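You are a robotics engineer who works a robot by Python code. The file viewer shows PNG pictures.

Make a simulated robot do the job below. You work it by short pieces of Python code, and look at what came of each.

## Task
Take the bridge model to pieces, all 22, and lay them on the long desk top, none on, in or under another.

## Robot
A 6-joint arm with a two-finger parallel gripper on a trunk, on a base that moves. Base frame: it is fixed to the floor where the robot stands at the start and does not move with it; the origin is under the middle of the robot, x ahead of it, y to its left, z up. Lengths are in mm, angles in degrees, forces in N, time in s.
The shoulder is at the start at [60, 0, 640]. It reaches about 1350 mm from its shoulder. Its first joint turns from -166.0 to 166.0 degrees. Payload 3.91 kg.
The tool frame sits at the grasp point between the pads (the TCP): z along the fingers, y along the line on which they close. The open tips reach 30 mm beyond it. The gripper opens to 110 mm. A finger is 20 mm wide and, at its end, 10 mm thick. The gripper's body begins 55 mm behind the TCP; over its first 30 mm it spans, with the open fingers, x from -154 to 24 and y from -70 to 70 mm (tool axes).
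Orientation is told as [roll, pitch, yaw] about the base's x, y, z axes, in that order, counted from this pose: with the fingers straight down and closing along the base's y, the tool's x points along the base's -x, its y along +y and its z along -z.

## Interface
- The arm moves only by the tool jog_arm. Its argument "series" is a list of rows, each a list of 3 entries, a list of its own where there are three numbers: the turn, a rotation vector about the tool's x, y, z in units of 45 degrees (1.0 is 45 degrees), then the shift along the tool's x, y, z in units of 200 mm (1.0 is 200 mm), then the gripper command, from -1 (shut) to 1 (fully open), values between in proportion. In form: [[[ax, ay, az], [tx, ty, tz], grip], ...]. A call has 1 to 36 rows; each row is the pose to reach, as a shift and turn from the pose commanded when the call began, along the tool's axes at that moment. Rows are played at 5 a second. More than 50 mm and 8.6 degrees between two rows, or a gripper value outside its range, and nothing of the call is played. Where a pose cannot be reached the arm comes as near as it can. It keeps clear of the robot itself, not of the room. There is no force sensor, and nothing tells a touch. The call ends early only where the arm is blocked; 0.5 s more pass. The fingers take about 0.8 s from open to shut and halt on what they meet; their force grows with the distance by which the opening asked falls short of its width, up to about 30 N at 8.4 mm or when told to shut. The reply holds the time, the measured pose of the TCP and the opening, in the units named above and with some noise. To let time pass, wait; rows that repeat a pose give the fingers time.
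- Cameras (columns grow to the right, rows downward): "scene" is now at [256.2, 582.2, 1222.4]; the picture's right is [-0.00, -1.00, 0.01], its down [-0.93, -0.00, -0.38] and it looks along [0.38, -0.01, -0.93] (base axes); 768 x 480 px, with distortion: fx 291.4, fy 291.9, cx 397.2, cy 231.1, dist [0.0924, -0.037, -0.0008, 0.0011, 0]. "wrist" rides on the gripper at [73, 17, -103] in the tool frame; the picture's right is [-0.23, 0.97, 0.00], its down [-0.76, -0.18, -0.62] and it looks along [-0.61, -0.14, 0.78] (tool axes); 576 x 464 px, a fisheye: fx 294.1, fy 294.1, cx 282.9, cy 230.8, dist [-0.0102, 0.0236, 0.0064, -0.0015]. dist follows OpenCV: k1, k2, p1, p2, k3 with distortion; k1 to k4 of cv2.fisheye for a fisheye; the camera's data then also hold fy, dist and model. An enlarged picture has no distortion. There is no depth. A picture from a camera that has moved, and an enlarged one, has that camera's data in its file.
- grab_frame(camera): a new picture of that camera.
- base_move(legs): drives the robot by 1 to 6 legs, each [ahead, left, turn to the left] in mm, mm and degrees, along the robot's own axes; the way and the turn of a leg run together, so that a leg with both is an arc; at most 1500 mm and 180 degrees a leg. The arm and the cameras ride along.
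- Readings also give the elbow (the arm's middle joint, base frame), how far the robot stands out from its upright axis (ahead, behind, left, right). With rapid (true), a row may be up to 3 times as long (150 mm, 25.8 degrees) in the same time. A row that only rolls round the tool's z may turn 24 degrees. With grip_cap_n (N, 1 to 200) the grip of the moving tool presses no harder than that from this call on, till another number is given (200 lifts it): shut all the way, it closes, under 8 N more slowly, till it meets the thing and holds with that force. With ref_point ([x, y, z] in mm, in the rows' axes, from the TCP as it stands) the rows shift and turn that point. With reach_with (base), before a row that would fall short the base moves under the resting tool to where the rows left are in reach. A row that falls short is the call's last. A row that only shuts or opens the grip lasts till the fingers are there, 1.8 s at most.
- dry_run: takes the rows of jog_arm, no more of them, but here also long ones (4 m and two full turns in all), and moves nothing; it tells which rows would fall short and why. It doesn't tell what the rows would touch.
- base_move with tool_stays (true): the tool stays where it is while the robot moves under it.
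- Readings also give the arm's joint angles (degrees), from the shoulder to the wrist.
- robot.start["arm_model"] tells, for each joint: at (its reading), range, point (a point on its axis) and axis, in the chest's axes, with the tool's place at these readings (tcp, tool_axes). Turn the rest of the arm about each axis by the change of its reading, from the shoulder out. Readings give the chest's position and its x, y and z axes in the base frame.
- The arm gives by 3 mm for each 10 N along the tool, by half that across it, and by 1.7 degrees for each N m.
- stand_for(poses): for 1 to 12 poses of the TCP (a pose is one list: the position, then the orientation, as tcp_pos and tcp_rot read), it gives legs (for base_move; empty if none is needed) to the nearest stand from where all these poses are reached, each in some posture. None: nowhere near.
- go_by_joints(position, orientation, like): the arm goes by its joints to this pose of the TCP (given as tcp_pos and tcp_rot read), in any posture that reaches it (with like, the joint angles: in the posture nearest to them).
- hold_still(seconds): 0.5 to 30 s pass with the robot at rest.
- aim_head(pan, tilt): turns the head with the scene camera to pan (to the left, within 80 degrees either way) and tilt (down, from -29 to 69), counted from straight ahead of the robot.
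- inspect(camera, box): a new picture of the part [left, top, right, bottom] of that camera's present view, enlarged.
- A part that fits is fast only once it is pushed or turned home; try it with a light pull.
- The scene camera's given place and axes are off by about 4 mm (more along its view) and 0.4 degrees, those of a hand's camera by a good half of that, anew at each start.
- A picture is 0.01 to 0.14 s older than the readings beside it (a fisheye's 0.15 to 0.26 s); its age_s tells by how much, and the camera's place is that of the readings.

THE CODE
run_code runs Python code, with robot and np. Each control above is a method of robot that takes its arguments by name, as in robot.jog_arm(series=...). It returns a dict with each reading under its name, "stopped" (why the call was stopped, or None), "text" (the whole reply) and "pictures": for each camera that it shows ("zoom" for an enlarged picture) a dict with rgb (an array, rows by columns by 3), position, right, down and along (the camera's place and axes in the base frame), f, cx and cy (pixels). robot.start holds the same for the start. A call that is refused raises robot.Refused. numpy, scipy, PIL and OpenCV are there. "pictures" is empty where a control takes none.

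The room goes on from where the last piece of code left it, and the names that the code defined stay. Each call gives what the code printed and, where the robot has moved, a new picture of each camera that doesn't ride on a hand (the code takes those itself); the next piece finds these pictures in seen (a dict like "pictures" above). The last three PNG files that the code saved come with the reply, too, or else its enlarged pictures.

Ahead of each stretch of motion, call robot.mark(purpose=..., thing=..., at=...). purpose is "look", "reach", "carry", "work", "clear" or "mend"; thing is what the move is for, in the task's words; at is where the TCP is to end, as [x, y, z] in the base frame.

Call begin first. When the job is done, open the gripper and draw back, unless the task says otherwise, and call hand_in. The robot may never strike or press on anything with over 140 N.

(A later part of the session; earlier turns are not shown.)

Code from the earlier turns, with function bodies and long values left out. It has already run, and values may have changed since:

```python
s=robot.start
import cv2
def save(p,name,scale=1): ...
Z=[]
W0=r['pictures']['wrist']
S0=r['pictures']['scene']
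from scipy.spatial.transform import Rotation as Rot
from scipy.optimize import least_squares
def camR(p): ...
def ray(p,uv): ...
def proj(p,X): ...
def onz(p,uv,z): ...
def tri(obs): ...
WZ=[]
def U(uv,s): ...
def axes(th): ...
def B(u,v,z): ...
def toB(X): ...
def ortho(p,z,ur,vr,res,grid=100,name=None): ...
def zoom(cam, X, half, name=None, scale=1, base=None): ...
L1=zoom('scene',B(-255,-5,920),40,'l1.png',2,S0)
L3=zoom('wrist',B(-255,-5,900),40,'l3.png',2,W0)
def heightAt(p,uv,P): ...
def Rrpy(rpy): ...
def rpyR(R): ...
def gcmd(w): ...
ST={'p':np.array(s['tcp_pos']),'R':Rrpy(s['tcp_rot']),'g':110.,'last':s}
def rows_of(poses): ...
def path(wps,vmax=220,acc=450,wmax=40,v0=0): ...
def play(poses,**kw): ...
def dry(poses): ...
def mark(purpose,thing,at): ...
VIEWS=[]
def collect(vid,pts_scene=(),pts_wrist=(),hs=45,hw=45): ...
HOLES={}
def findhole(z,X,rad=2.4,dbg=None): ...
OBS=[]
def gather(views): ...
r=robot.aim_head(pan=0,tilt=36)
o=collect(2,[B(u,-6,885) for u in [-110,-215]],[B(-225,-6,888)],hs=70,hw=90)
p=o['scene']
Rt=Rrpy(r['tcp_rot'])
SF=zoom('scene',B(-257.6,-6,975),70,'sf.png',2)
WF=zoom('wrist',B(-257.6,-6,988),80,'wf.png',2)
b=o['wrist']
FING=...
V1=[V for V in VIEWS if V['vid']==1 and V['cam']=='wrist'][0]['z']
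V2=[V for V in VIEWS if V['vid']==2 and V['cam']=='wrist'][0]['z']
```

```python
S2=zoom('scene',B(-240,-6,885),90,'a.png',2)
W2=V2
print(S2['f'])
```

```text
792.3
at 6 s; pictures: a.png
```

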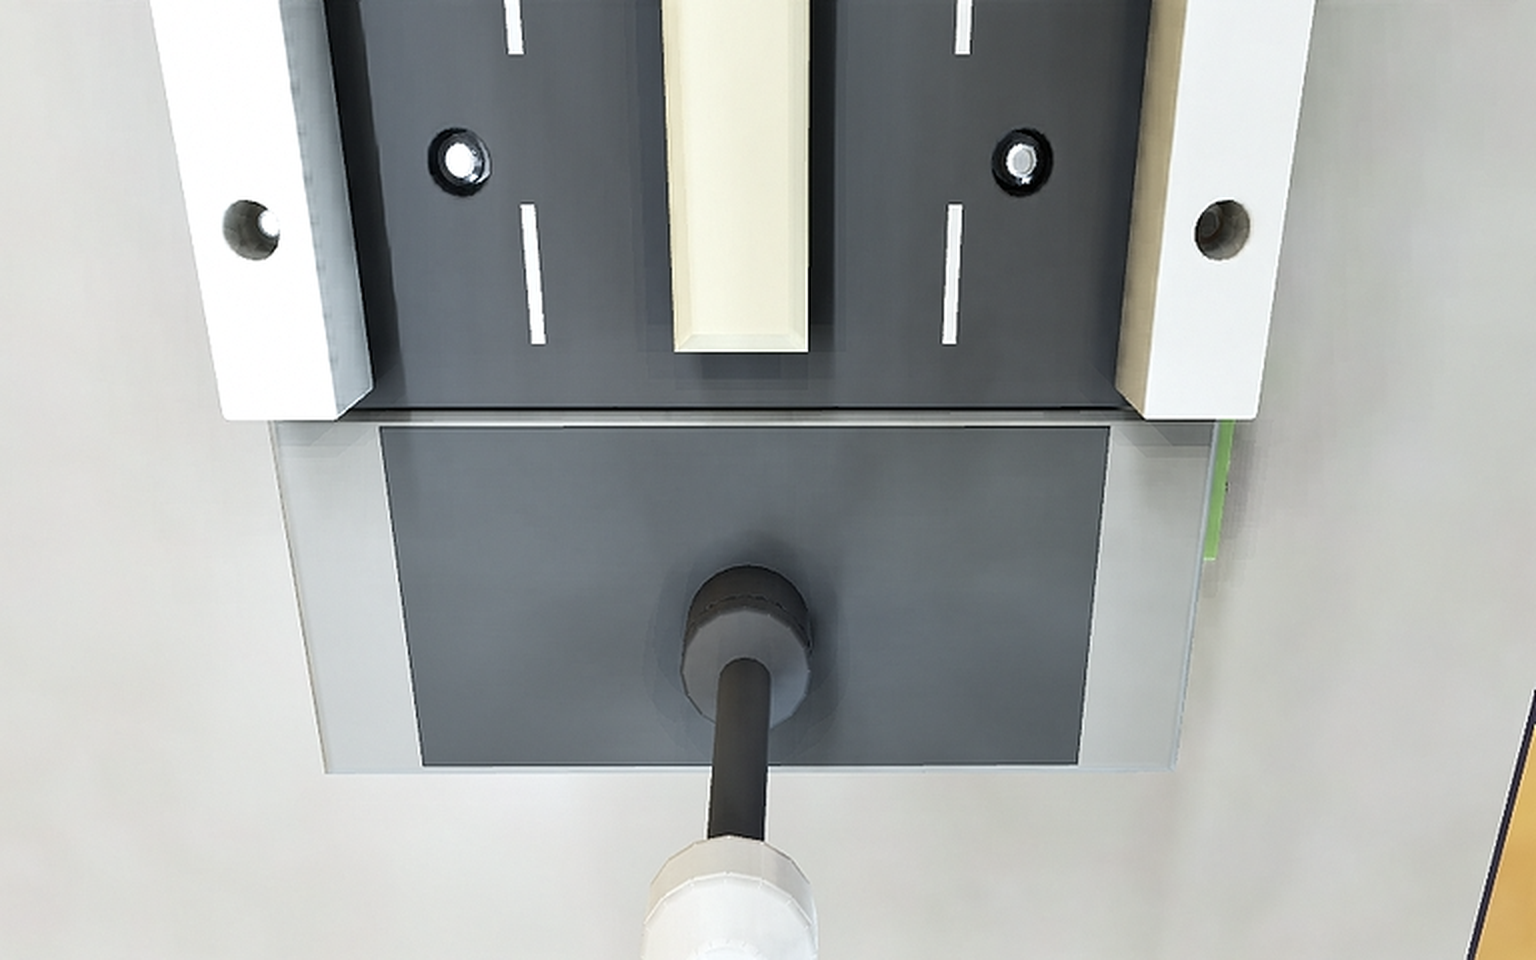

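```python
def tpose(rr): return np.array(rr['tcp_pos'],float),Rrpy(rr['tcp_rot'])
STANDS={0:tpose(s),1:tpose(r)}
OB=[]  # (camkey, stand, pic, uv, point name)
for V,n,c in OBS:
    if V['cam']=='wrist' and V['vid']==1: continue
    ck='w' if V['cam']=='wrist' else ('sB' if V['vid']==2 else 'sA')
    OB.append((ck,min(V['vid'],1),V['z'],c,n))
man=[('sB',1,S2,2,{'rIF':(380,427),'rIN':(1110,427),'rOF':(423,766),'rON':(1078,764),'bNLt':(1215,560)}),
('w',1,W2,2,{'rON':(218,329),'rOF':(801,186),'rIN':(303,598),'rIF':(830,482),'bNLt':(79,211),'bNLb':(95,190),'lampL':(543,640)}),
('sB',1,SF,2,{'lampL':(728,331)}),('sA',0,L1,2,{'lampL':(574,344),'rIF':(1020,312)}),
('w',0,L3,2,{'rON':(510,174),'rOF':(730,549),'rIN':(229,320),'rIF':(465,672)}),
('sA',0,Z[0],1.5,{'rON':(283,447),'rIN':(444,386),'bNLt':(437,668),'bNLb':(451,677)}),
('w',0,WZ[0],2,{'bNLt':(680,212),'bNLb':(663,180)}),
('sA',0,Z[2],1.5,{'bNRt':(697,596)}),('w',0,WZ[1],2,{'bNRt':(78,823)})]
for ck,st,z,sc,d in man:
    for n,uv in d.items(): OB.append((ck,st,z,U(uv,sc),n))
def intool(p,st):
    t,R=STANDS[st]; return R.T@(p['position']-t),R.T@camR(p)
C0={'sA':intool(S0,0),'sB':intool(S2,1),'w':(np.array([73,17,-103.]),intool(W0,0)[1])}
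def pz(z,cp,cR,X):
    c=(X-cp)@cR; return c[:2]/c[2]*z['f']+[z['cx'],z['cy']]
def solveBA(verbose=True):
    names=sorted({o_[4] for o_ in OB}); cks=list(C0); sts=sorted(STANDS)
    X0={}
    for n in names:
        ob=[(o_[2],o_[3]) for o_ in OB if o_[4]==n]
        X0[n]=HOLES[n] if n in HOLES else tri(ob)[0]
    def unpack(x):
        i=0;C={};T={};X={}
        for k in cks: C[k]=(C0[k][0]+x[i:i+3],C0[k][1]@Rot.from_rotvec(x[i+3:i+6],degrees=True).as_matrix()); i+=6
        for k in sts: T[k]=(STANDS[k][0]+x[i:i+3],Rot.from_rotvec(x[i+3:i+6],degrees=True).as_matrix()@STANDS[k][1]); i+=6
        for n in names: X[n]=X0[n]+x[i:i+3]; i+=3
        return C,T,X,x[i:i+3]+[9.5,20.8,29.7],x[i+3]+888
    def res(x):
        C,T,X,fg,zr=unpack(x); e=[]
        for ck,st,z,uv,n in OB:
            t,R=T[st]; e+=list((pz(z,t+R@C[ck][0],R@C[ck][1],X[n])-uv)/0.8)
        for ck,z,uv,sg in FING: e+=list((pz(z,*C[ck],fg*[sg[0],sg[1],1])-uv)/2)
        i=0
        for k in cks: e+=list(x[i:i+3]/3)+list(x[i+3:i+6]/.35); i+=6
        for k in sts: e+=list(x[i:i+3]/.8)+list(x[i+3:i+6]/.15); i+=6
        e+=list(x[-4:-1]/[.6,.5,.5])
        e+=[(X[n][2]-zr)/.2 for n in names if n in HOLES]
        if 'bNRt' in X: e.append((X['bNRt'][2]-X['bNLt'][2])/.2)
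        return np.array(e)
    sol=least_squares(res,np.zeros(6*len(cks)+6*len(sts)+3*len(names)+4),loss='soft_l1')
    C,T,X,fg,zr=unpack(sol.x)
    if verbose:
        print('rms',np.sqrt(np.mean(sol.fun**2)),'finger',fg,'zr',zr)
        i=0
        for k in cks+sts: print(k,sol.x[i:i+6].round(2).tolist()); i+=6
        for n in names: print(n,toB(X[n]))
        print('finger res',sol.fun[2*len(OB):2*len(OB)+2*len(FING)]*2)
        print('worst',[(OB[j][0],OB[j][1],OB[j][4],sol.fun[2*j:2*j+2].round(1).tolist()) for j in np.argsort(-np.abs(sol.fun[:2*len(OB)]).reshape(-1,2).max(1))[:5]])
    return C,T,X
C,T,XP=solveBA()
```

```text
rms 0.49459044369564364 finger [ 9.9 21.1 29.8] zr 887.7303250037714
sA [1.43, -0.05, -4.65, 0.4, 0.05, 0.32]
sB [-4.6, 1.17, -3.39, 0.0, -0.01, 0.01]
w [-0.08, -0.4, 1.66, -0.22, 0.11, 0.2]
0 [0.36, -0.16, 0.26, -0.02, -0.02, 0.03]
1 [-0.36, 0.16, -0.26, -0.1, -0.04, -0.1]
F0 [-211.9   46.2  887.7]
F1 [-111.6   45.7  887.8]
F2 [-69.9  45.5 887.7]
F3 [ 72.3  44.9 887.7]
F4 [114.   44.7 887.7]
F5 [214.3  44.2 887.7]
N0 [-212.2  -49.9  887.7]
N1 [-112.   -50.5  887.8]
N2 [-70.4 -50.7 887.7]
N3 [ 71.9 -51.3 887.7]
N4 [113.6 -51.5 887.7]
N5 [213.9 -52.  887.7]
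bNLb [-280.1  -86.3  748.9]
bNLt [-279.9  -86.2  766.4]
bNRt [280.1 -88.9 766.4]
lampL [-257.5   -2.   955.9]
rIF [-234.    40.1  871.5]
rIN [-234.5  -43.9  871.5]
rOF [-276.    40.3  871.6]
rON [-276.3  -43.7  871.5]
finger res [-0.6 -0.4  0.6  0.5 -0.2  2.  -0.7 -1.9  0.2 -0.6 -1.4  1.2  0.3 -0.5]
worst [('sB', 1, 'bNLt', [0.4, -1.7]), ('sA', 0, 'bNLb', [0.0, -1.5]), ('sA', 0, 'rIN', [1.1, -1.5]), ('w', 0, 'bNRt', [-1.5, 0.6]), ('sA', 0, 'lampL', [-1.3, -1.5])]
at 6 s; pictures: none, as the robot has not moved
```

```python
HX=np.array([XP[n] for n in HOLES]); 
for n in HOLES: HOLES[n]=XP[n]
d=(XP['F5']+XP['N5']-XP['F0']-XP['N0']); th=np.arctan2(d[1],d[0])+np.pi/2; eu,ev=axes(th)
O=HX.mean(0)*[1,1,0]; print(np.degrees(th),O)
print({n:toB(XP[n]).round(1).tolist() for n in XP})
YAW=np.degrees(th)-90
RA=Rrpy([0,0,YAW])
def fix(p,cam,rr=None):
    t,R=tpose(rr or ST['last']); c=C['w' if cam=='wrist' else 'sB']; q=dict(p)
    M=R@c[1]; q.update(position=t+R@c[0],right=M[:,0],down=M[:,1],along=M[:,2]); return q
def pic(cam): return fix(robot.grab_frame(camera=cam)['pictures'][cam],cam)
def zm(cam,X,half,name=None,scale=2):
    return fix(zoom(cam,X,half,name,scale,base=pic(cam)),cam)
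def sync(): ST['p']=np.array(ST['last']['tcp_pos'],float)
def hold(n,g=None):
    return [(ST['p'].copy(),ST['R'].copy(),ST['g'] if g is None else g)]*n
sync()
tg=XP['lampL'].copy(); tg[2]=965; tg=tg-(T[1][0]-STANDS[1][0])
mark('reach','left lamp of the bridge model',tg)
r=play(path([dict(p=tg,R=RA,g=30,v=110)]))
z=zm('scene',XP['lampL']-[0,0,12],110,'a.png')
print(proj(z,[XP['lampL']])*2)
print(toB(heightAt(z,proj(z,XP['lampL'])[0],XP['lampL'])))
```

```text
23.230445854594926 [500.2 490.3   0. ]
{'F0': [-213.1, 48.1, 887.7], 'F1': [-112.8, 48.1, 887.8], 'F2': [-71.1, 48.1, 887.7], 'F3': [71.1, 48.1, 887.7], 'F4': [112.8, 48.1, 887.7], 'F5': [213.0, 48.1, 887.7], 'N0': [-212.9, -48.0, 887.7], 'N1': [-112.8, -48.2, 887.8], 'N2': [-71.1, -48.1, 887.7], 'N3': [71.1, -48.1, 887.7], 'N4': [112.8, -48.1, 887.7], 'N5': [213.1, -48.1, 887.7], 'bNLb': [-280.7, -84.8, 748.9], 'bNLt': [-280.5, -84.6, 766.4], 'bNRt': [279.5, -84.7, 766.4], 'lampL': [-258.5, -0.3, 955.9], 'rIF': [-235.2, 41.9, 871.5], 'rIN': [-235.3, -42.1, 871.5], 'rOF': [-277.2, 41.9, 871.6], 'rON': [-277.1, -42.1, 871.5]}
t 7.3 rows 4 at [-256.6   -0.8  966.1] err [ 1.6 -0.8  0.8] rot err [0.04, -0.09, 0.27] grip 29.9 stopped None
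[[767.2 636.9]]
[ 151.6 -890.7  955.9]
at 7 s; pictures: scene, a.png
```

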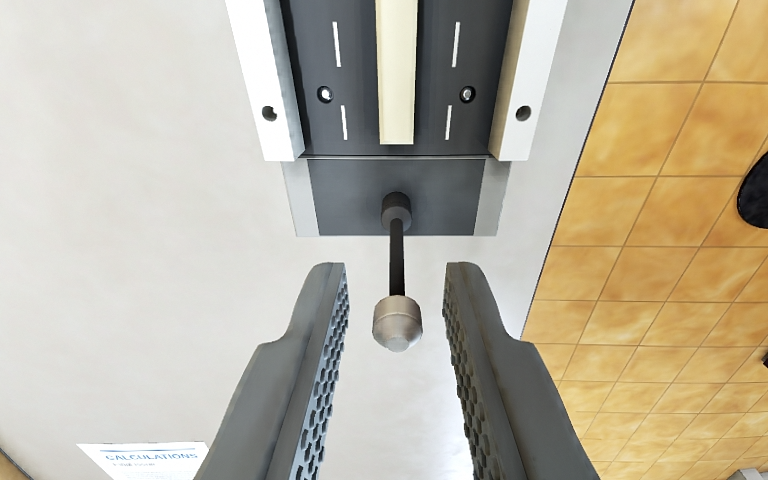

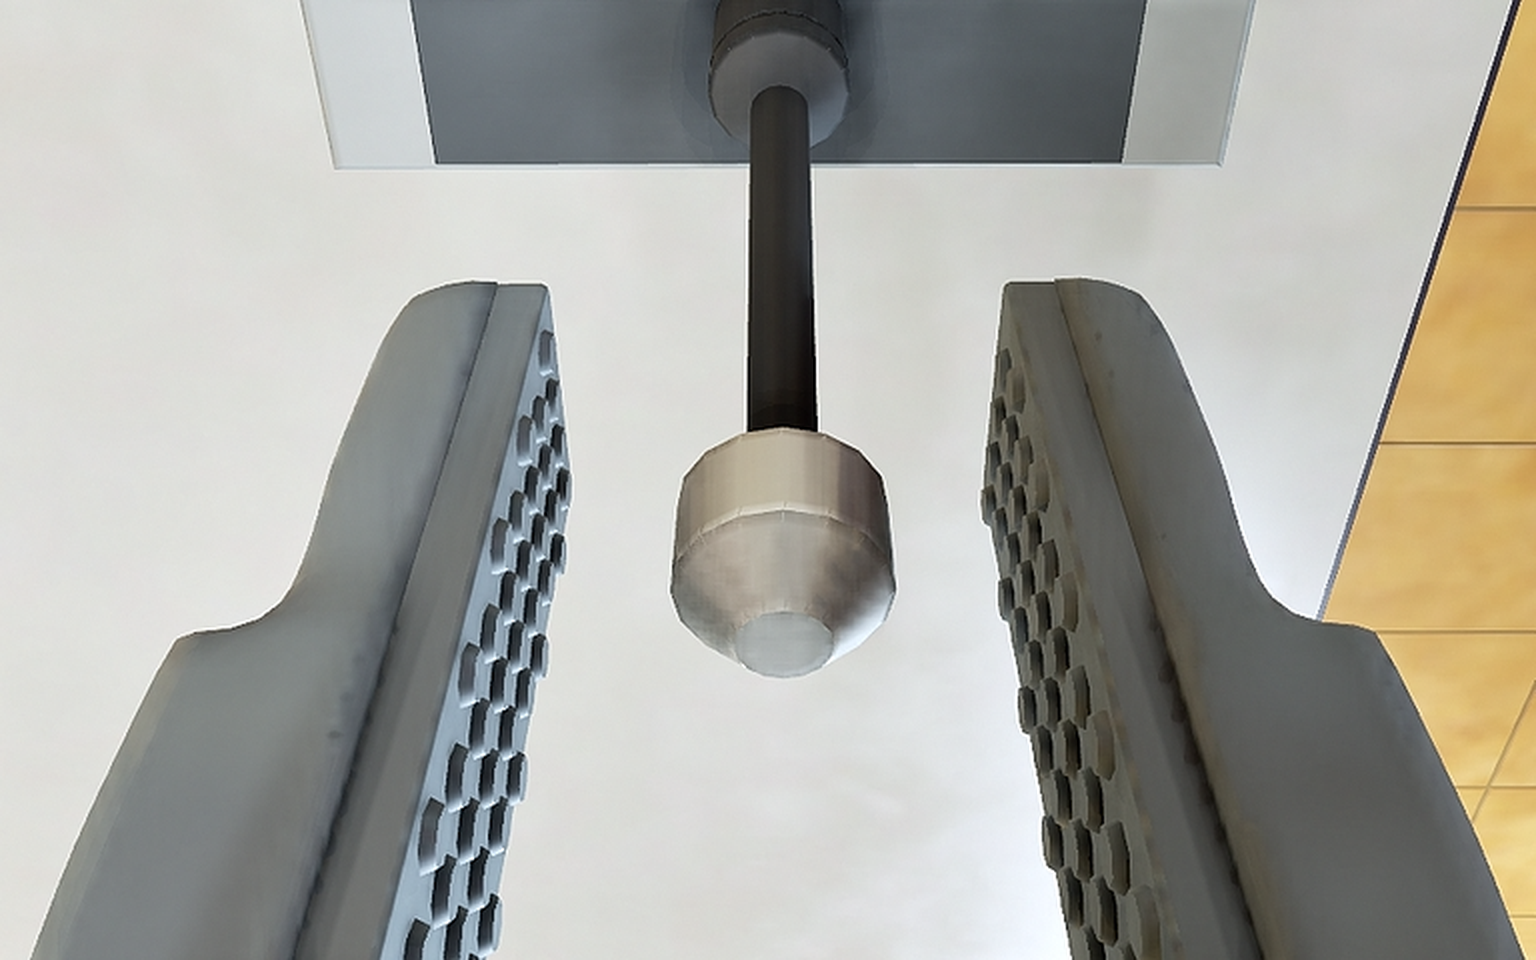

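```python
mark('work','left lamp: pull it off the bridge',ST['p']+[0,0,35])
p1=ST['p']-0.4*ev
poses=[(p1,RA,22),(p1,RA,0)]
sv=dict(ST); ST['p']=p1; ST['g']=0
poses+=path([dict(p=p1+[0,0,14],v=35),dict(p=p1+[0,0,35],v=90)]); ST.update(sv)
r=play(poses,grip_cap_n=14)
z=zm('scene',B(-257,0,900),80,'a.png'); w=zm('wrist',B(-257,0,910),55,'b.png')
```

```text
t 9.7 rows 6 at [-255.6   -2.9  999.2] err [ 2.5 -2.5 -1.1] rot err [-0.26, 0.1, 0.17] grip 12.9 stopped None
at 10 s; pictures: scene, a.png, b.png
```

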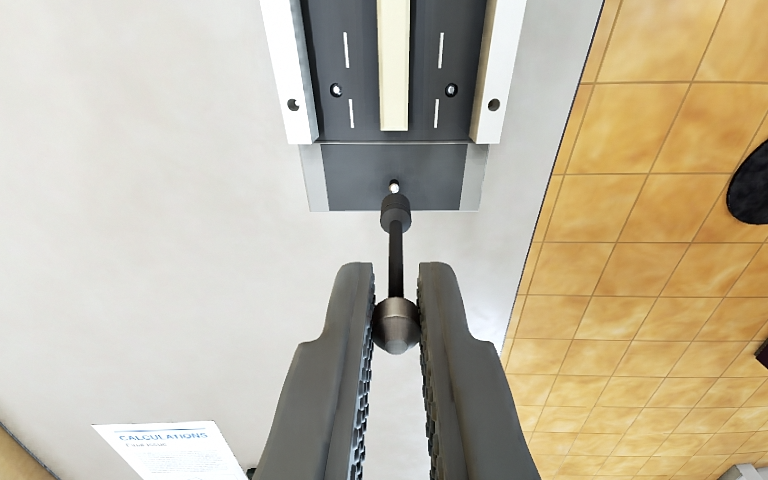

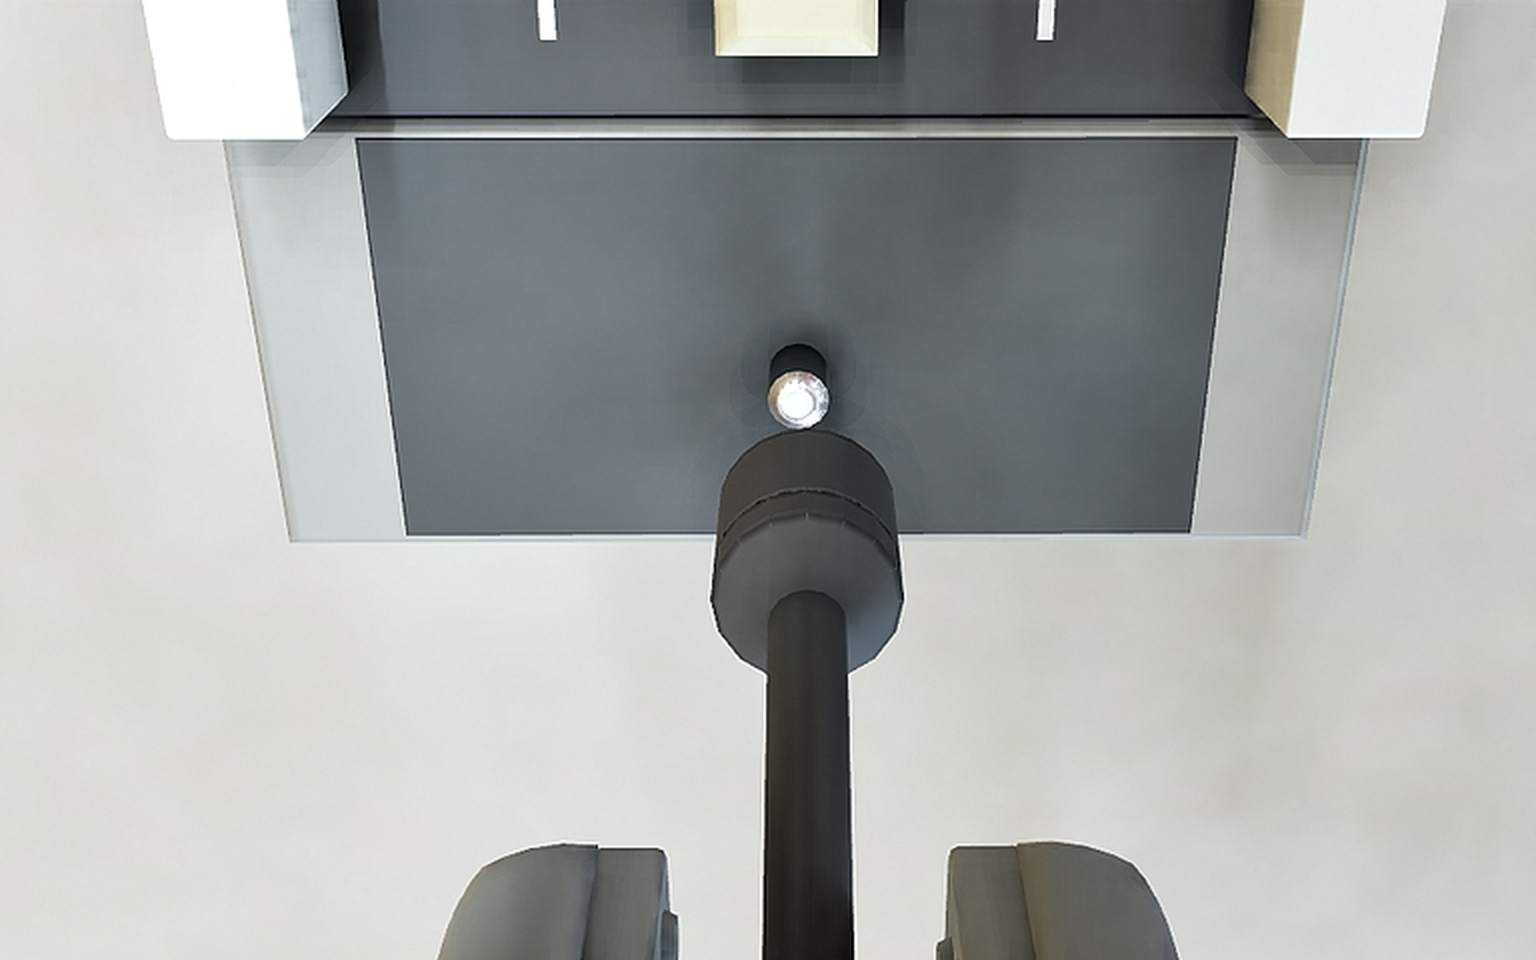

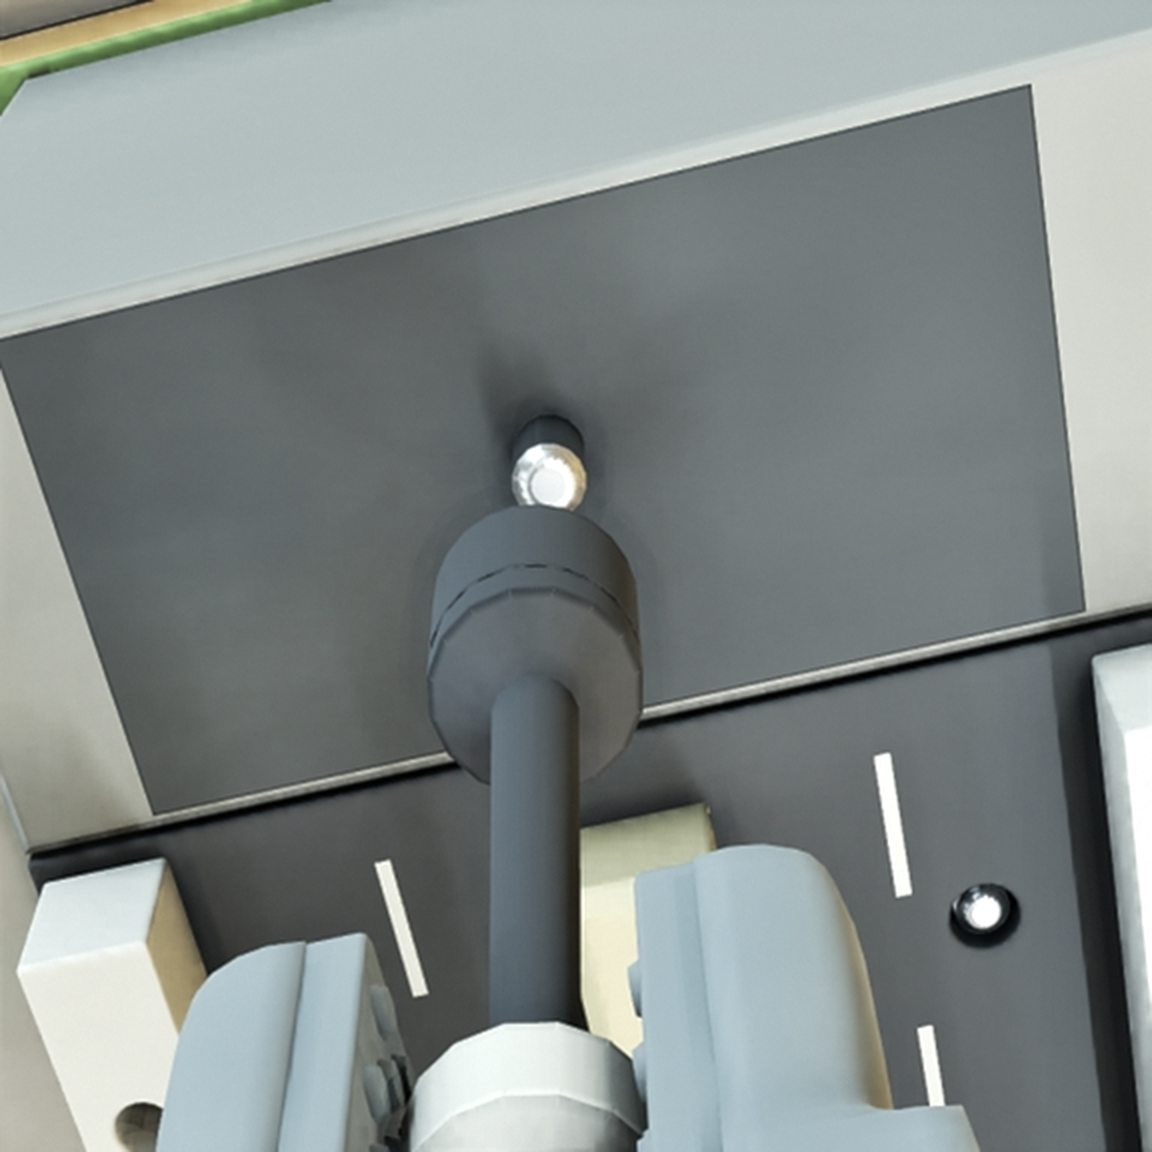

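```python
def atpose(p,cam,t,R):
    c=C['w' if cam=='wrist' else 'sB']; q=dict(p); M=R@c[1]
    q.update(position=t+R@c[0],right=M[:,0],down=M[:,1],along=M[:,2]); return q
def locate(obs,verbose=True):
    # obs: (cam, zoom pic, uv, X); prior: the commanded pose
    t0,Rc=ST['p'],ST['R']
    def res(x):
        t=t0+x[:3]; R=Rot.from_rotvec(x[3:],degrees=True).as_matrix()@Rc; e=[]
        for cam,z,uv,X in obs:
            c=C['w' if cam=='wrist' else 'sB']; e+=list((pz(z,t+R@c[0],R@c[1],X)-uv)/1.0)
        return np.r_[e,x[:3]/2,x[3:]/.3]
    sol=least_squares(res,np.zeros(6),loss='soft_l1'); x=sol.x
    if verbose: print('true-cmd uvz',np.array([x[:3]@eu,x[:3]@ev,x[2]]).round(2).tolist(),'rot uvz',np.array([x[3:]@eu,x[3:]@ev,x[5]]).round(2).tolist(),'res',sol.fun[:-6].round(1))
    return t0+x[:3],Rot.from_rotvec(x[3:],degrees=True).as_matrix()@Rc
obs=[('scene',z,U(uv,2),XP[n]) for n,uv in {'rIF':(356,139),'rIN':(1238,138),'rOF':(407,535),'rON':(1191,532)}.items()]
obs+=[('wrist',w,U(uv,2),XP[n]) for n,uv in {'rIF':(1085,610),'rIN':(153,814),'rOF':(1031,85)}.items()]
z2=zm('scene',B(-213,0,888),90)
for n in ('N0','F0'):
    c=findhole(z2,HOLES[n]); 
    if c is not None: obs.append(('scene',z2,c,HOLES[n]))
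t,R=locate(obs); print(toB(t),toB(ST['p']),toB(r['tcp_pos']))
zz=atpose(z,'scene',t,R); ww=atpose(w,'wrist',t,R)
X,e=tri([(zz,U((797,403),2)),(ww,U((549,483),2))]); print('pin top',toB(X),e)
```

```text
true-cmd uvz [2.01, -0.7, -1.89] rot uvz [-0.11, -0.0, 0.16] res [-1.7 -0.4 -0.1  0.1 -1.1 -0.1 -0.2  0.2 -1.5 -0.1 -1.4 -0.3 -2.1 -0.4  0.1 -0.8 -2.  -0.1]
[-256.2   -1.1  998.4] [-258.2   -0.4 1000.3] [-255.6   -2.9  999.2]
pin top [-258.7    0.   879.9] [0.1, 0.1]
at 10 s; pictures: 060_zoom.png
```

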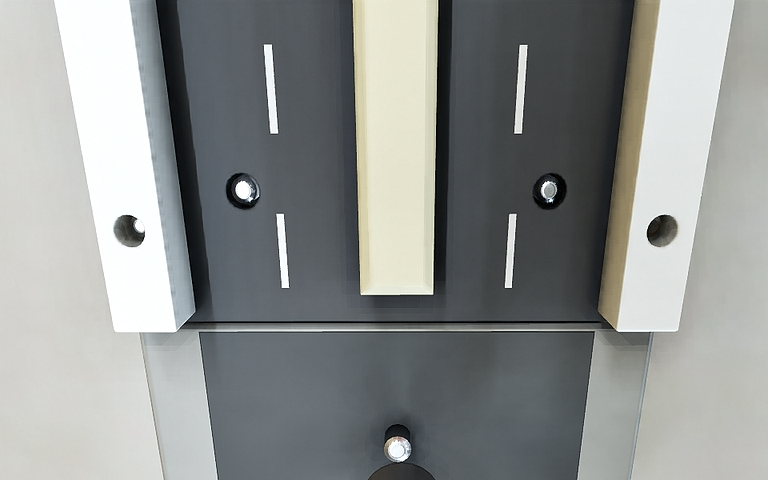

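```python
ST['p']=t.copy()
DESK=749.0
zt=DESK+91.9-0.4
tg=B(-340,125,zt)
mark('carry','left lamp to the desk top',tg)
r=play(path([dict(p=B(-340,125,998),r=55),dict(p=tg+[0,0,12],v=160),dict(p=tg,v=28)])+[(tg,RA,0)])
z=zm('scene',B(-340,125,775),60,'a.png'); w=zm('wrist',B(-340,125,780),45,'b.png')
```

```text
t 12.4 rows 13 at [-340.9  125.1  842.5] err [-0.9  0.1  2. ] rot err [-0.17, 0.14, 0.17] grip 12.9 stopped None
at 12 s; pictures: scene, a.png, b.png
```

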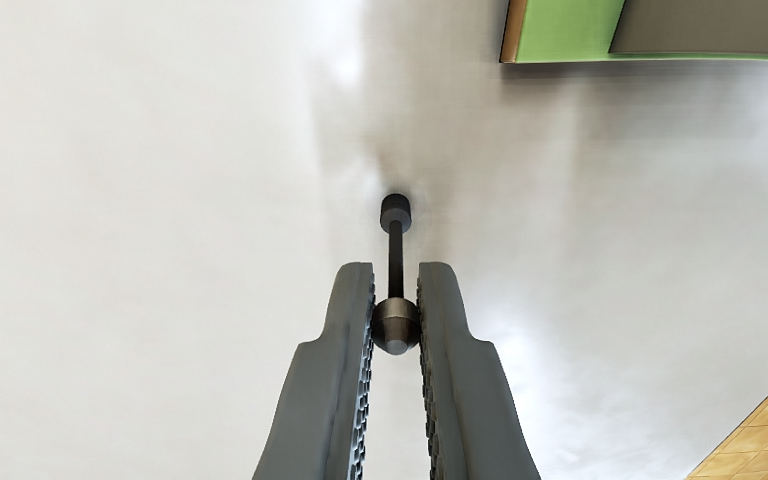

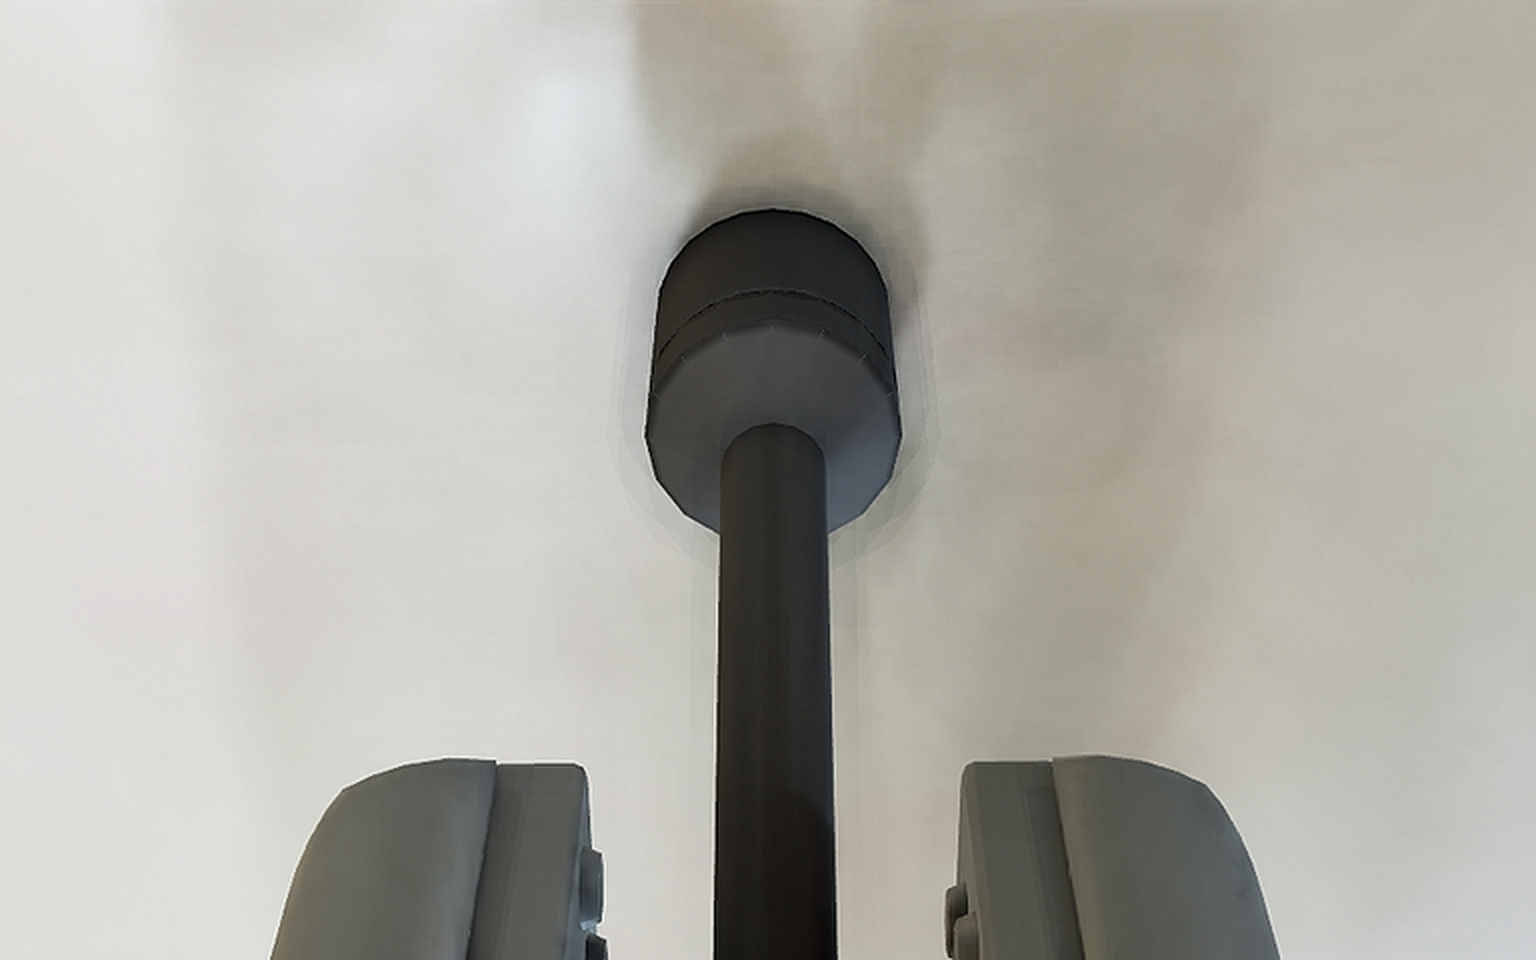

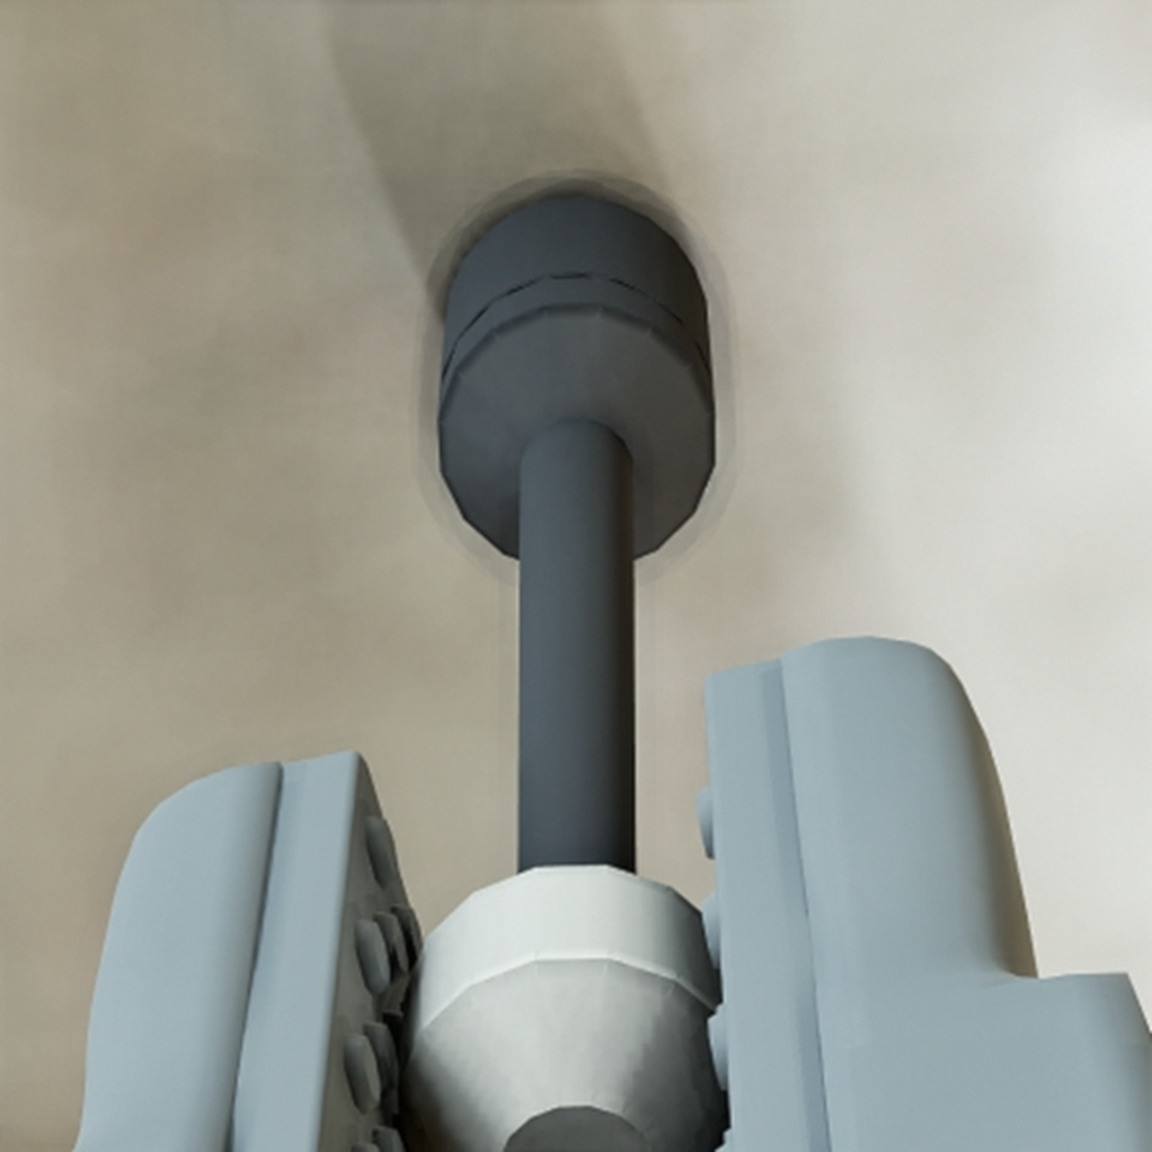

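```python
zc=zm('scene',B(-275,75,762),42,'a.png')
zc=atpose(zc,'scene',ST['p'],ST['R'])
print(proj(zc,[B(-280.3,85,766.4),B(-280.3,85,750.4),B(-280.3,85,749),B(-278,55,766.4)])*2)
```

```text
[[ 487.3  714.4]
 [ 329.1  693.5]
 [ 317.   691.9]
 [1527.7  622.3]]
at 12 s; pictures: a.png
```

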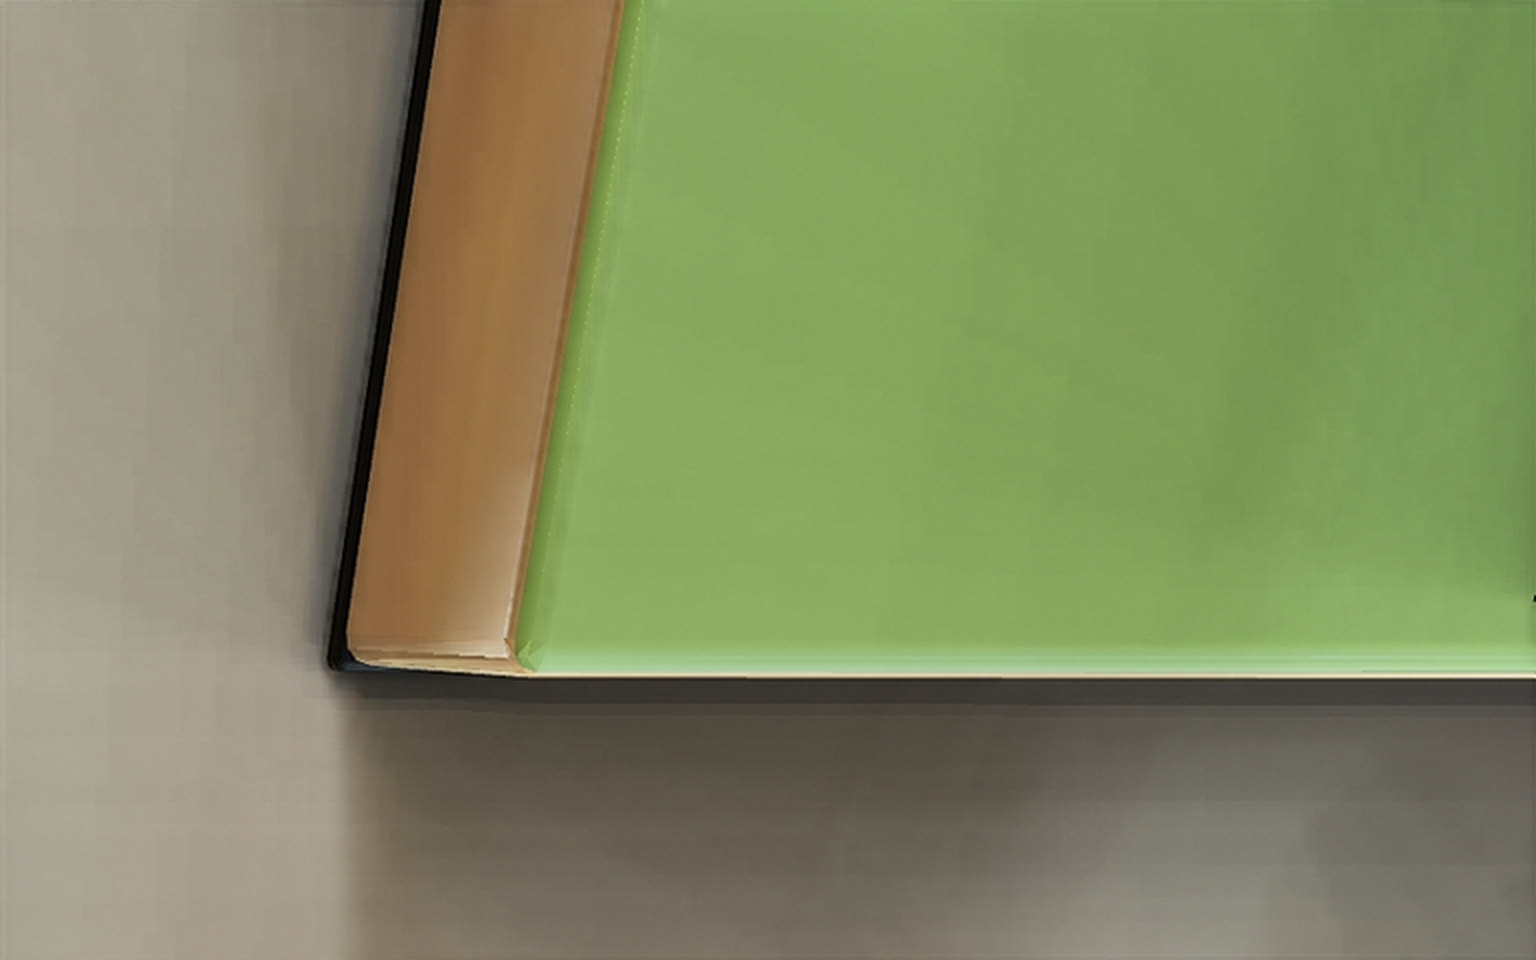

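```python
zo=obs[0][1]
def nrm(z,uv): return ((np.array(uv)-[z['cx'],z['cy']])/z['f']*1000).round(1)
print('foot edge',nrm(zo,U((806,431),2)),nrm(z,U((773,209),2)))
print('post foot',nrm(zo,U((807,590),2)),nrm(z,U((773,423),2)))
print('finger',nrm(zo,U((598,845),2)),nrm(z,U((496,760),2)))
```

```text
foot edge [  -6.1 -128.8] [  -5.7 -129.5]
post foot [ -5.5 -38.9] [ -5.7 -38.2]
finger [-123.7  105.4] [-123.8  105.4]
at 12 s; pictures: none, as the robot has not moved
```

```python
def seq(*parts):
    """parts: functions that give poses from the state left by the one before"""
    sv=dict(ST); out=[]
    for f in parts:
        ps=f(); out+=ps; ST['p'],ST['R'],ST['g']=ps[-1]
    ST.update(sv); return out
def release(g,dz=0):
    ps=[]
    p=ST['p']+[0,0,dz]
    if dz: ps.append((p,ST['R'],ST['g']))
    ps.append((p,ST['R'],g))
    return play(ps)
def reach(tg,R,g,top,up=45,down=26,r1=60,r2=40,vdown=70):
    p=ST['p']; a=np.array([p[0],p[1],top]); b=np.array([tg[0],tg[1],top])
    r1=min(r1,top-p[2]-up); r2=min(r2,top-tg[2]-down)
    return path([dict(p=a,r=r1),dict(p=b,R=R,g=g,r=r2),dict(p=tg+[0,0,10]),dict(p=tg,v=vdown)])
ZR=904.5
mark('clear','left lamp',ST['p'])
release(30,-0.7)
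tg=B(-163,48.1,ZR)
mark('reach','far rail of the left span',tg)
r=play(reach(tg,RA,30,968,up=50,r1=75))
def holes_locate(names,sync=False):
    ob=[]
    for n in names:
        base=pic('scene'); c=proj(base,HOLES[n])[0]
        if not(8<c[0]<760 and 8<c[1]<472): continue
        z=atpose(zm('scene',HOLES[n],60),'scene',ST['p'],ST['R']); c=findhole(z,HOLES[n])
        if c is not None: ob.append(('scene',z,c,HOLES[n]))
    print('holes used',len(ob))
    return locate(ob)
t,R=holes_locate(['F0','F1','N0','N1'])
save(pic('wrist'),'w.png',2)
```

```text
t 13.3 rows 2 at [-341.7  125.1  840.9] err [-1.7  0.1  1.1] rot err [-0.26, 0.1, 0.17] grip 29.9 stopped None
t 16.0 rows 11 at [-162.4   48.8  905.3] err [0.6 0.7 0.8] rot err [-0.26, 0.1, 0.17] grip 29.9 stopped None
holes used 3
true-cmd uvz [-1.22, 1.39, -0.47] rot uvz [-0.31, -0.22, 0.2] res [-0.5 -0.2  0.   0.2  0.4 -0.1]
at 16 s; pictures: scene, w.png
```

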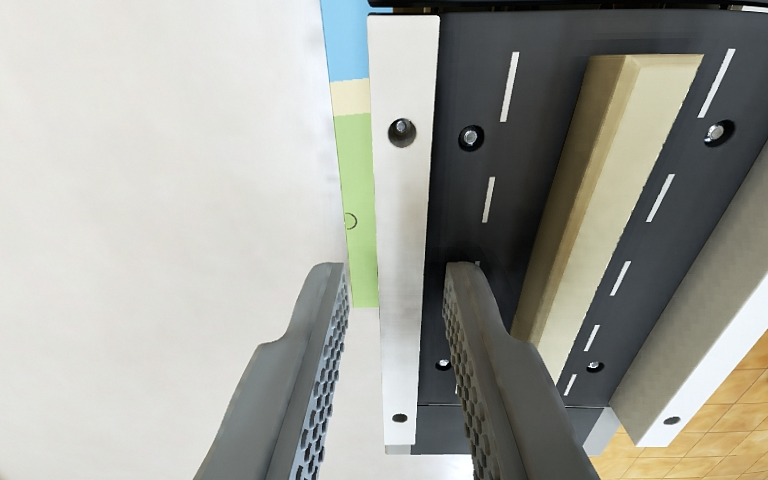

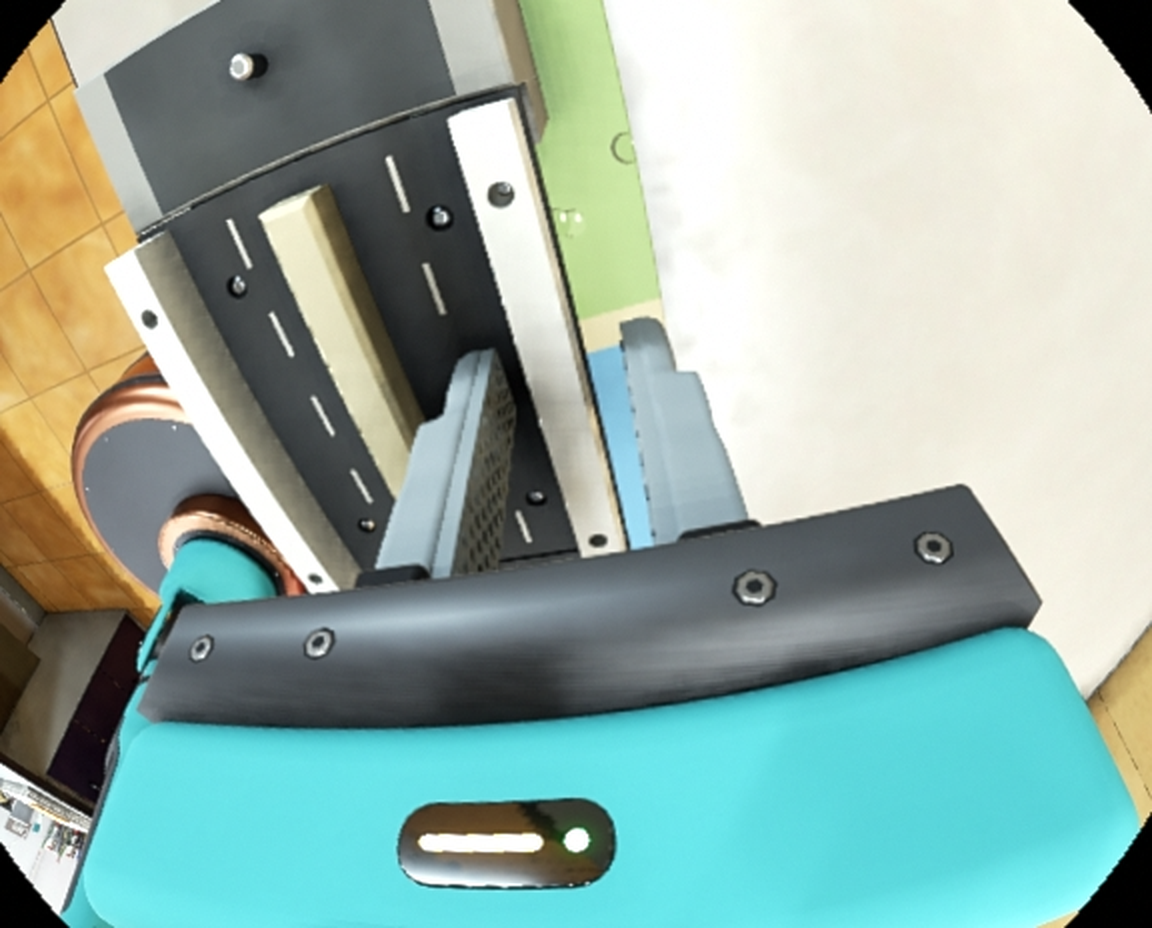

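```python
def edges(depth,width,xr=(-45,25),name=None,search=3.5,half=125):
    """lateral offset (tool y at x=0) and yaw of a bar whose top lies `depth` beyond the TCP"""
    I=np.eye(3); base=atpose(robot.grab_frame(camera='scene')['pictures']['scene'],'scene',np.zeros(3),I)
    z=atpose(zoom('scene',np.array([np.mean(xr)-6,0,depth]),half,base=base),'scene',np.zeros(3),I)
    rs=.05; xs=np.arange(xr[0],xr[1],1.); ys=np.arange(-width/2-8,width/2+8,rs)
    XX,YY=np.meshgrid(xs,ys,indexing='ij'); uv=proj(z,np.stack([XX,YY,np.full_like(XX,depth)],-1)).reshape(len(xs),len(ys),2).astype(np.float32)
    im=cv2.remap(z['rgb'],uv[...,0],uv[...,1],cv2.INTER_CUBIC).astype(np.float32)
    ok=(uv[...,1].min(1)>1)&(uv[...,1].max(1)<478)
    g=np.linalg.norm(np.gradient(cv2.GaussianBlur(im,(0,0),sigmaX=3,sigmaY=.01),axis=1),axis=2)[ok]; xo=xs[ok]
    g=np.sqrt(g); best=(-1,)
    for a in np.radians(np.arange(-2,2.01,.1)):
        prof=np.mean([np.interp(ys+a*x,ys,g[i]) for i,x in enumerate(xo)],0)
        for w_ in np.arange(width-.8,width+.81,.1):
            cs=np.arange(-search,search,.05); sc=np.interp(cs-w_/2,ys,prof)*np.interp(cs+w_/2,ys,prof); k=sc.argmax()
            if sc[k]>best[0]: best=(sc[k],cs[k],a,w_)
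    _,c,a,w_=best
    print('bar: y %.2f yaw %.2f width %.1f score %.1f'%(c,np.degrees(a),w_,best[0]))
    if name:
        ov=z['rgb'].copy()
        for sg in (-1,1):
            for q in proj(z,[[x,c+a*x+sg*w_/2,depth] for x in xs[::4]]): cv2.circle(ov,(int(round(q[0])),int(round(q[1]))),1,(255,0,0),-1)
        save(ov,name,1.3)
    return c,np.degrees(a)
print('from holes: rail in tool',(R.T@(B(-163,48.1,887.7)-t)).round(2).tolist())
c,a=edges(16.3,12,name='a.png')
ST['p']=t.copy(); ST['R']=Rot.from_rotvec([-.26,.1,.18],degrees=True).as_matrix()@ST['R']
mark('reach','far rail of the left span',B(-163,48.1,ZR))
r=play([(B(-163.5,48.1,ZR),RA,18)])
c,a=edges(16.8,12,name='b.png',xr=(-48,-12))
t,R=holes_locate(['F0','F1','N0','N1'])
```

```text
from holes: rail in tool [-1.16, -1.31, 16.34]
bar: y -1.35 yaw 0.10 width 11.7 score 17.3
t 16.9 rows 1 at [-162.8   47.2  904.9] err [ 0.7 -0.9  0.4] rot err [0.0, 0.0, -0.23] grip 18.1 stopped None
bar: y -0.60 yaw -0.40 width 11.7 score 19.5
holes used 3
true-cmd uvz [-0.07, 0.53, 0.33] rot uvz [-0.0, -0.05, -0.29] res [-0.4 -0.   0.1  0.1  0.2 -0.1]
at 17 s; pictures: scene, a.png, b.png
```

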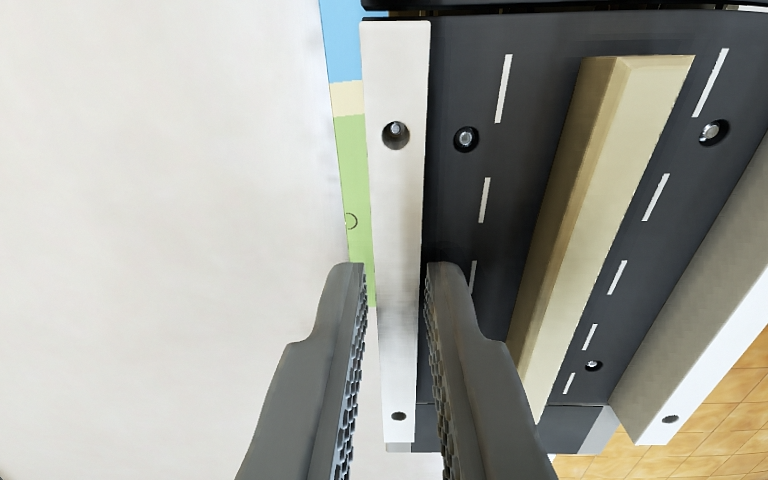

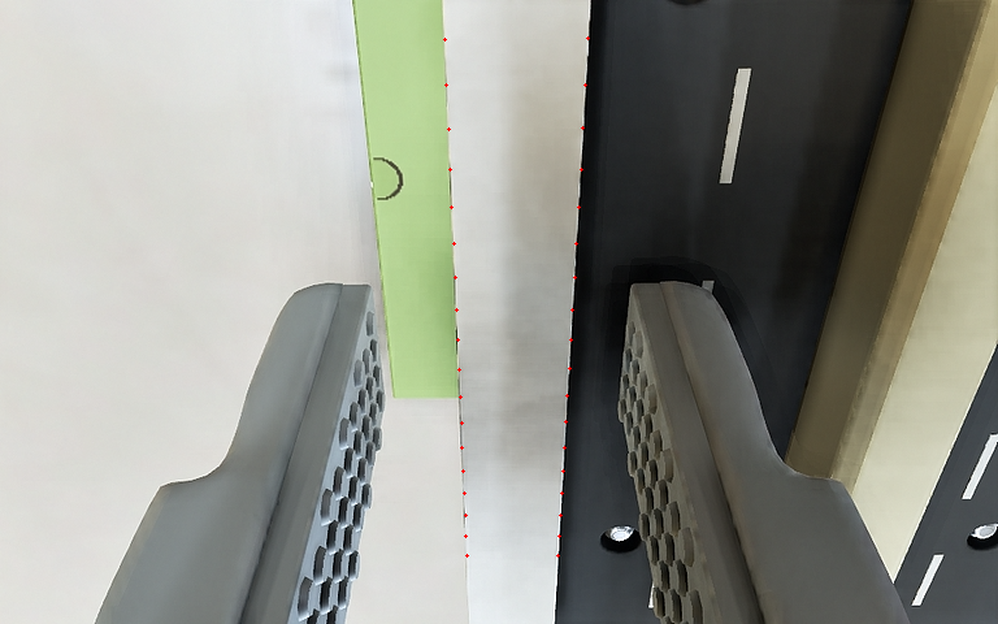

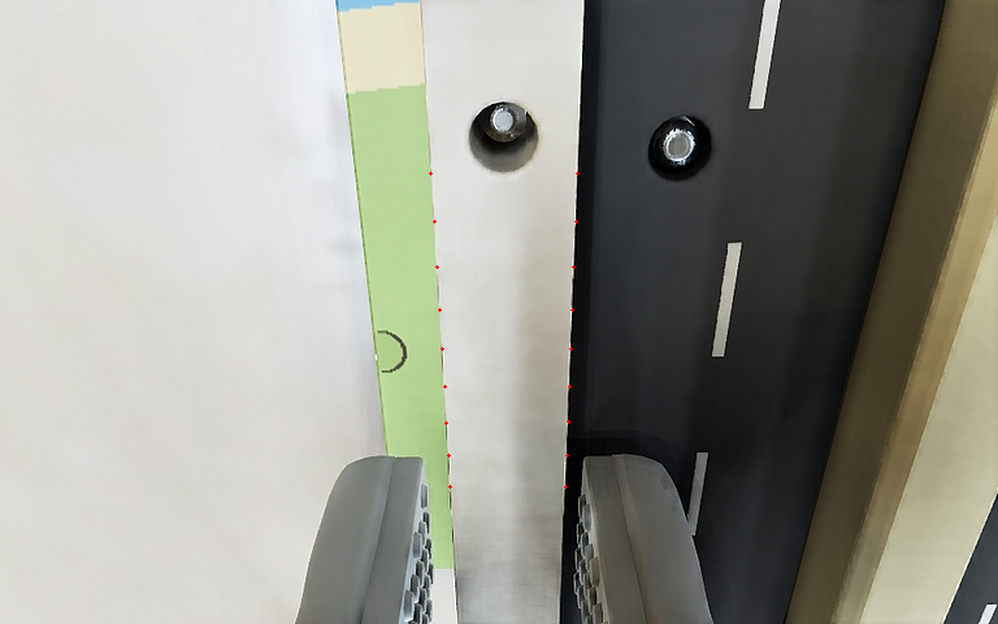

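```python
def grasp_lift(p1,R1,gpre,h,slow=12,vs=28):
    return seq(lambda:[(p1,R1,gpre),(p1,R1,0)],lambda:path([dict(p=p1+[0,0,slow],v=vs),dict(p=p1+[0,0,h],v=110)]))
p1=ST['p']-0.4*ev
mark('work','far rail of the left span: pull it off its pins',p1+[0,0,32])
r=play(grasp_lift(p1,RA,15,32))
save(pic('wrist'),'w.png',2)
```

```text
t 18.8 rows 6 at [-163.2   46.7  940.3] err [ 0.3 -1.   3.8] rot err [-0.04, 0.09, -0.23] grip 11.3 stopped None
at 19 s; pictures: scene, w.png
```

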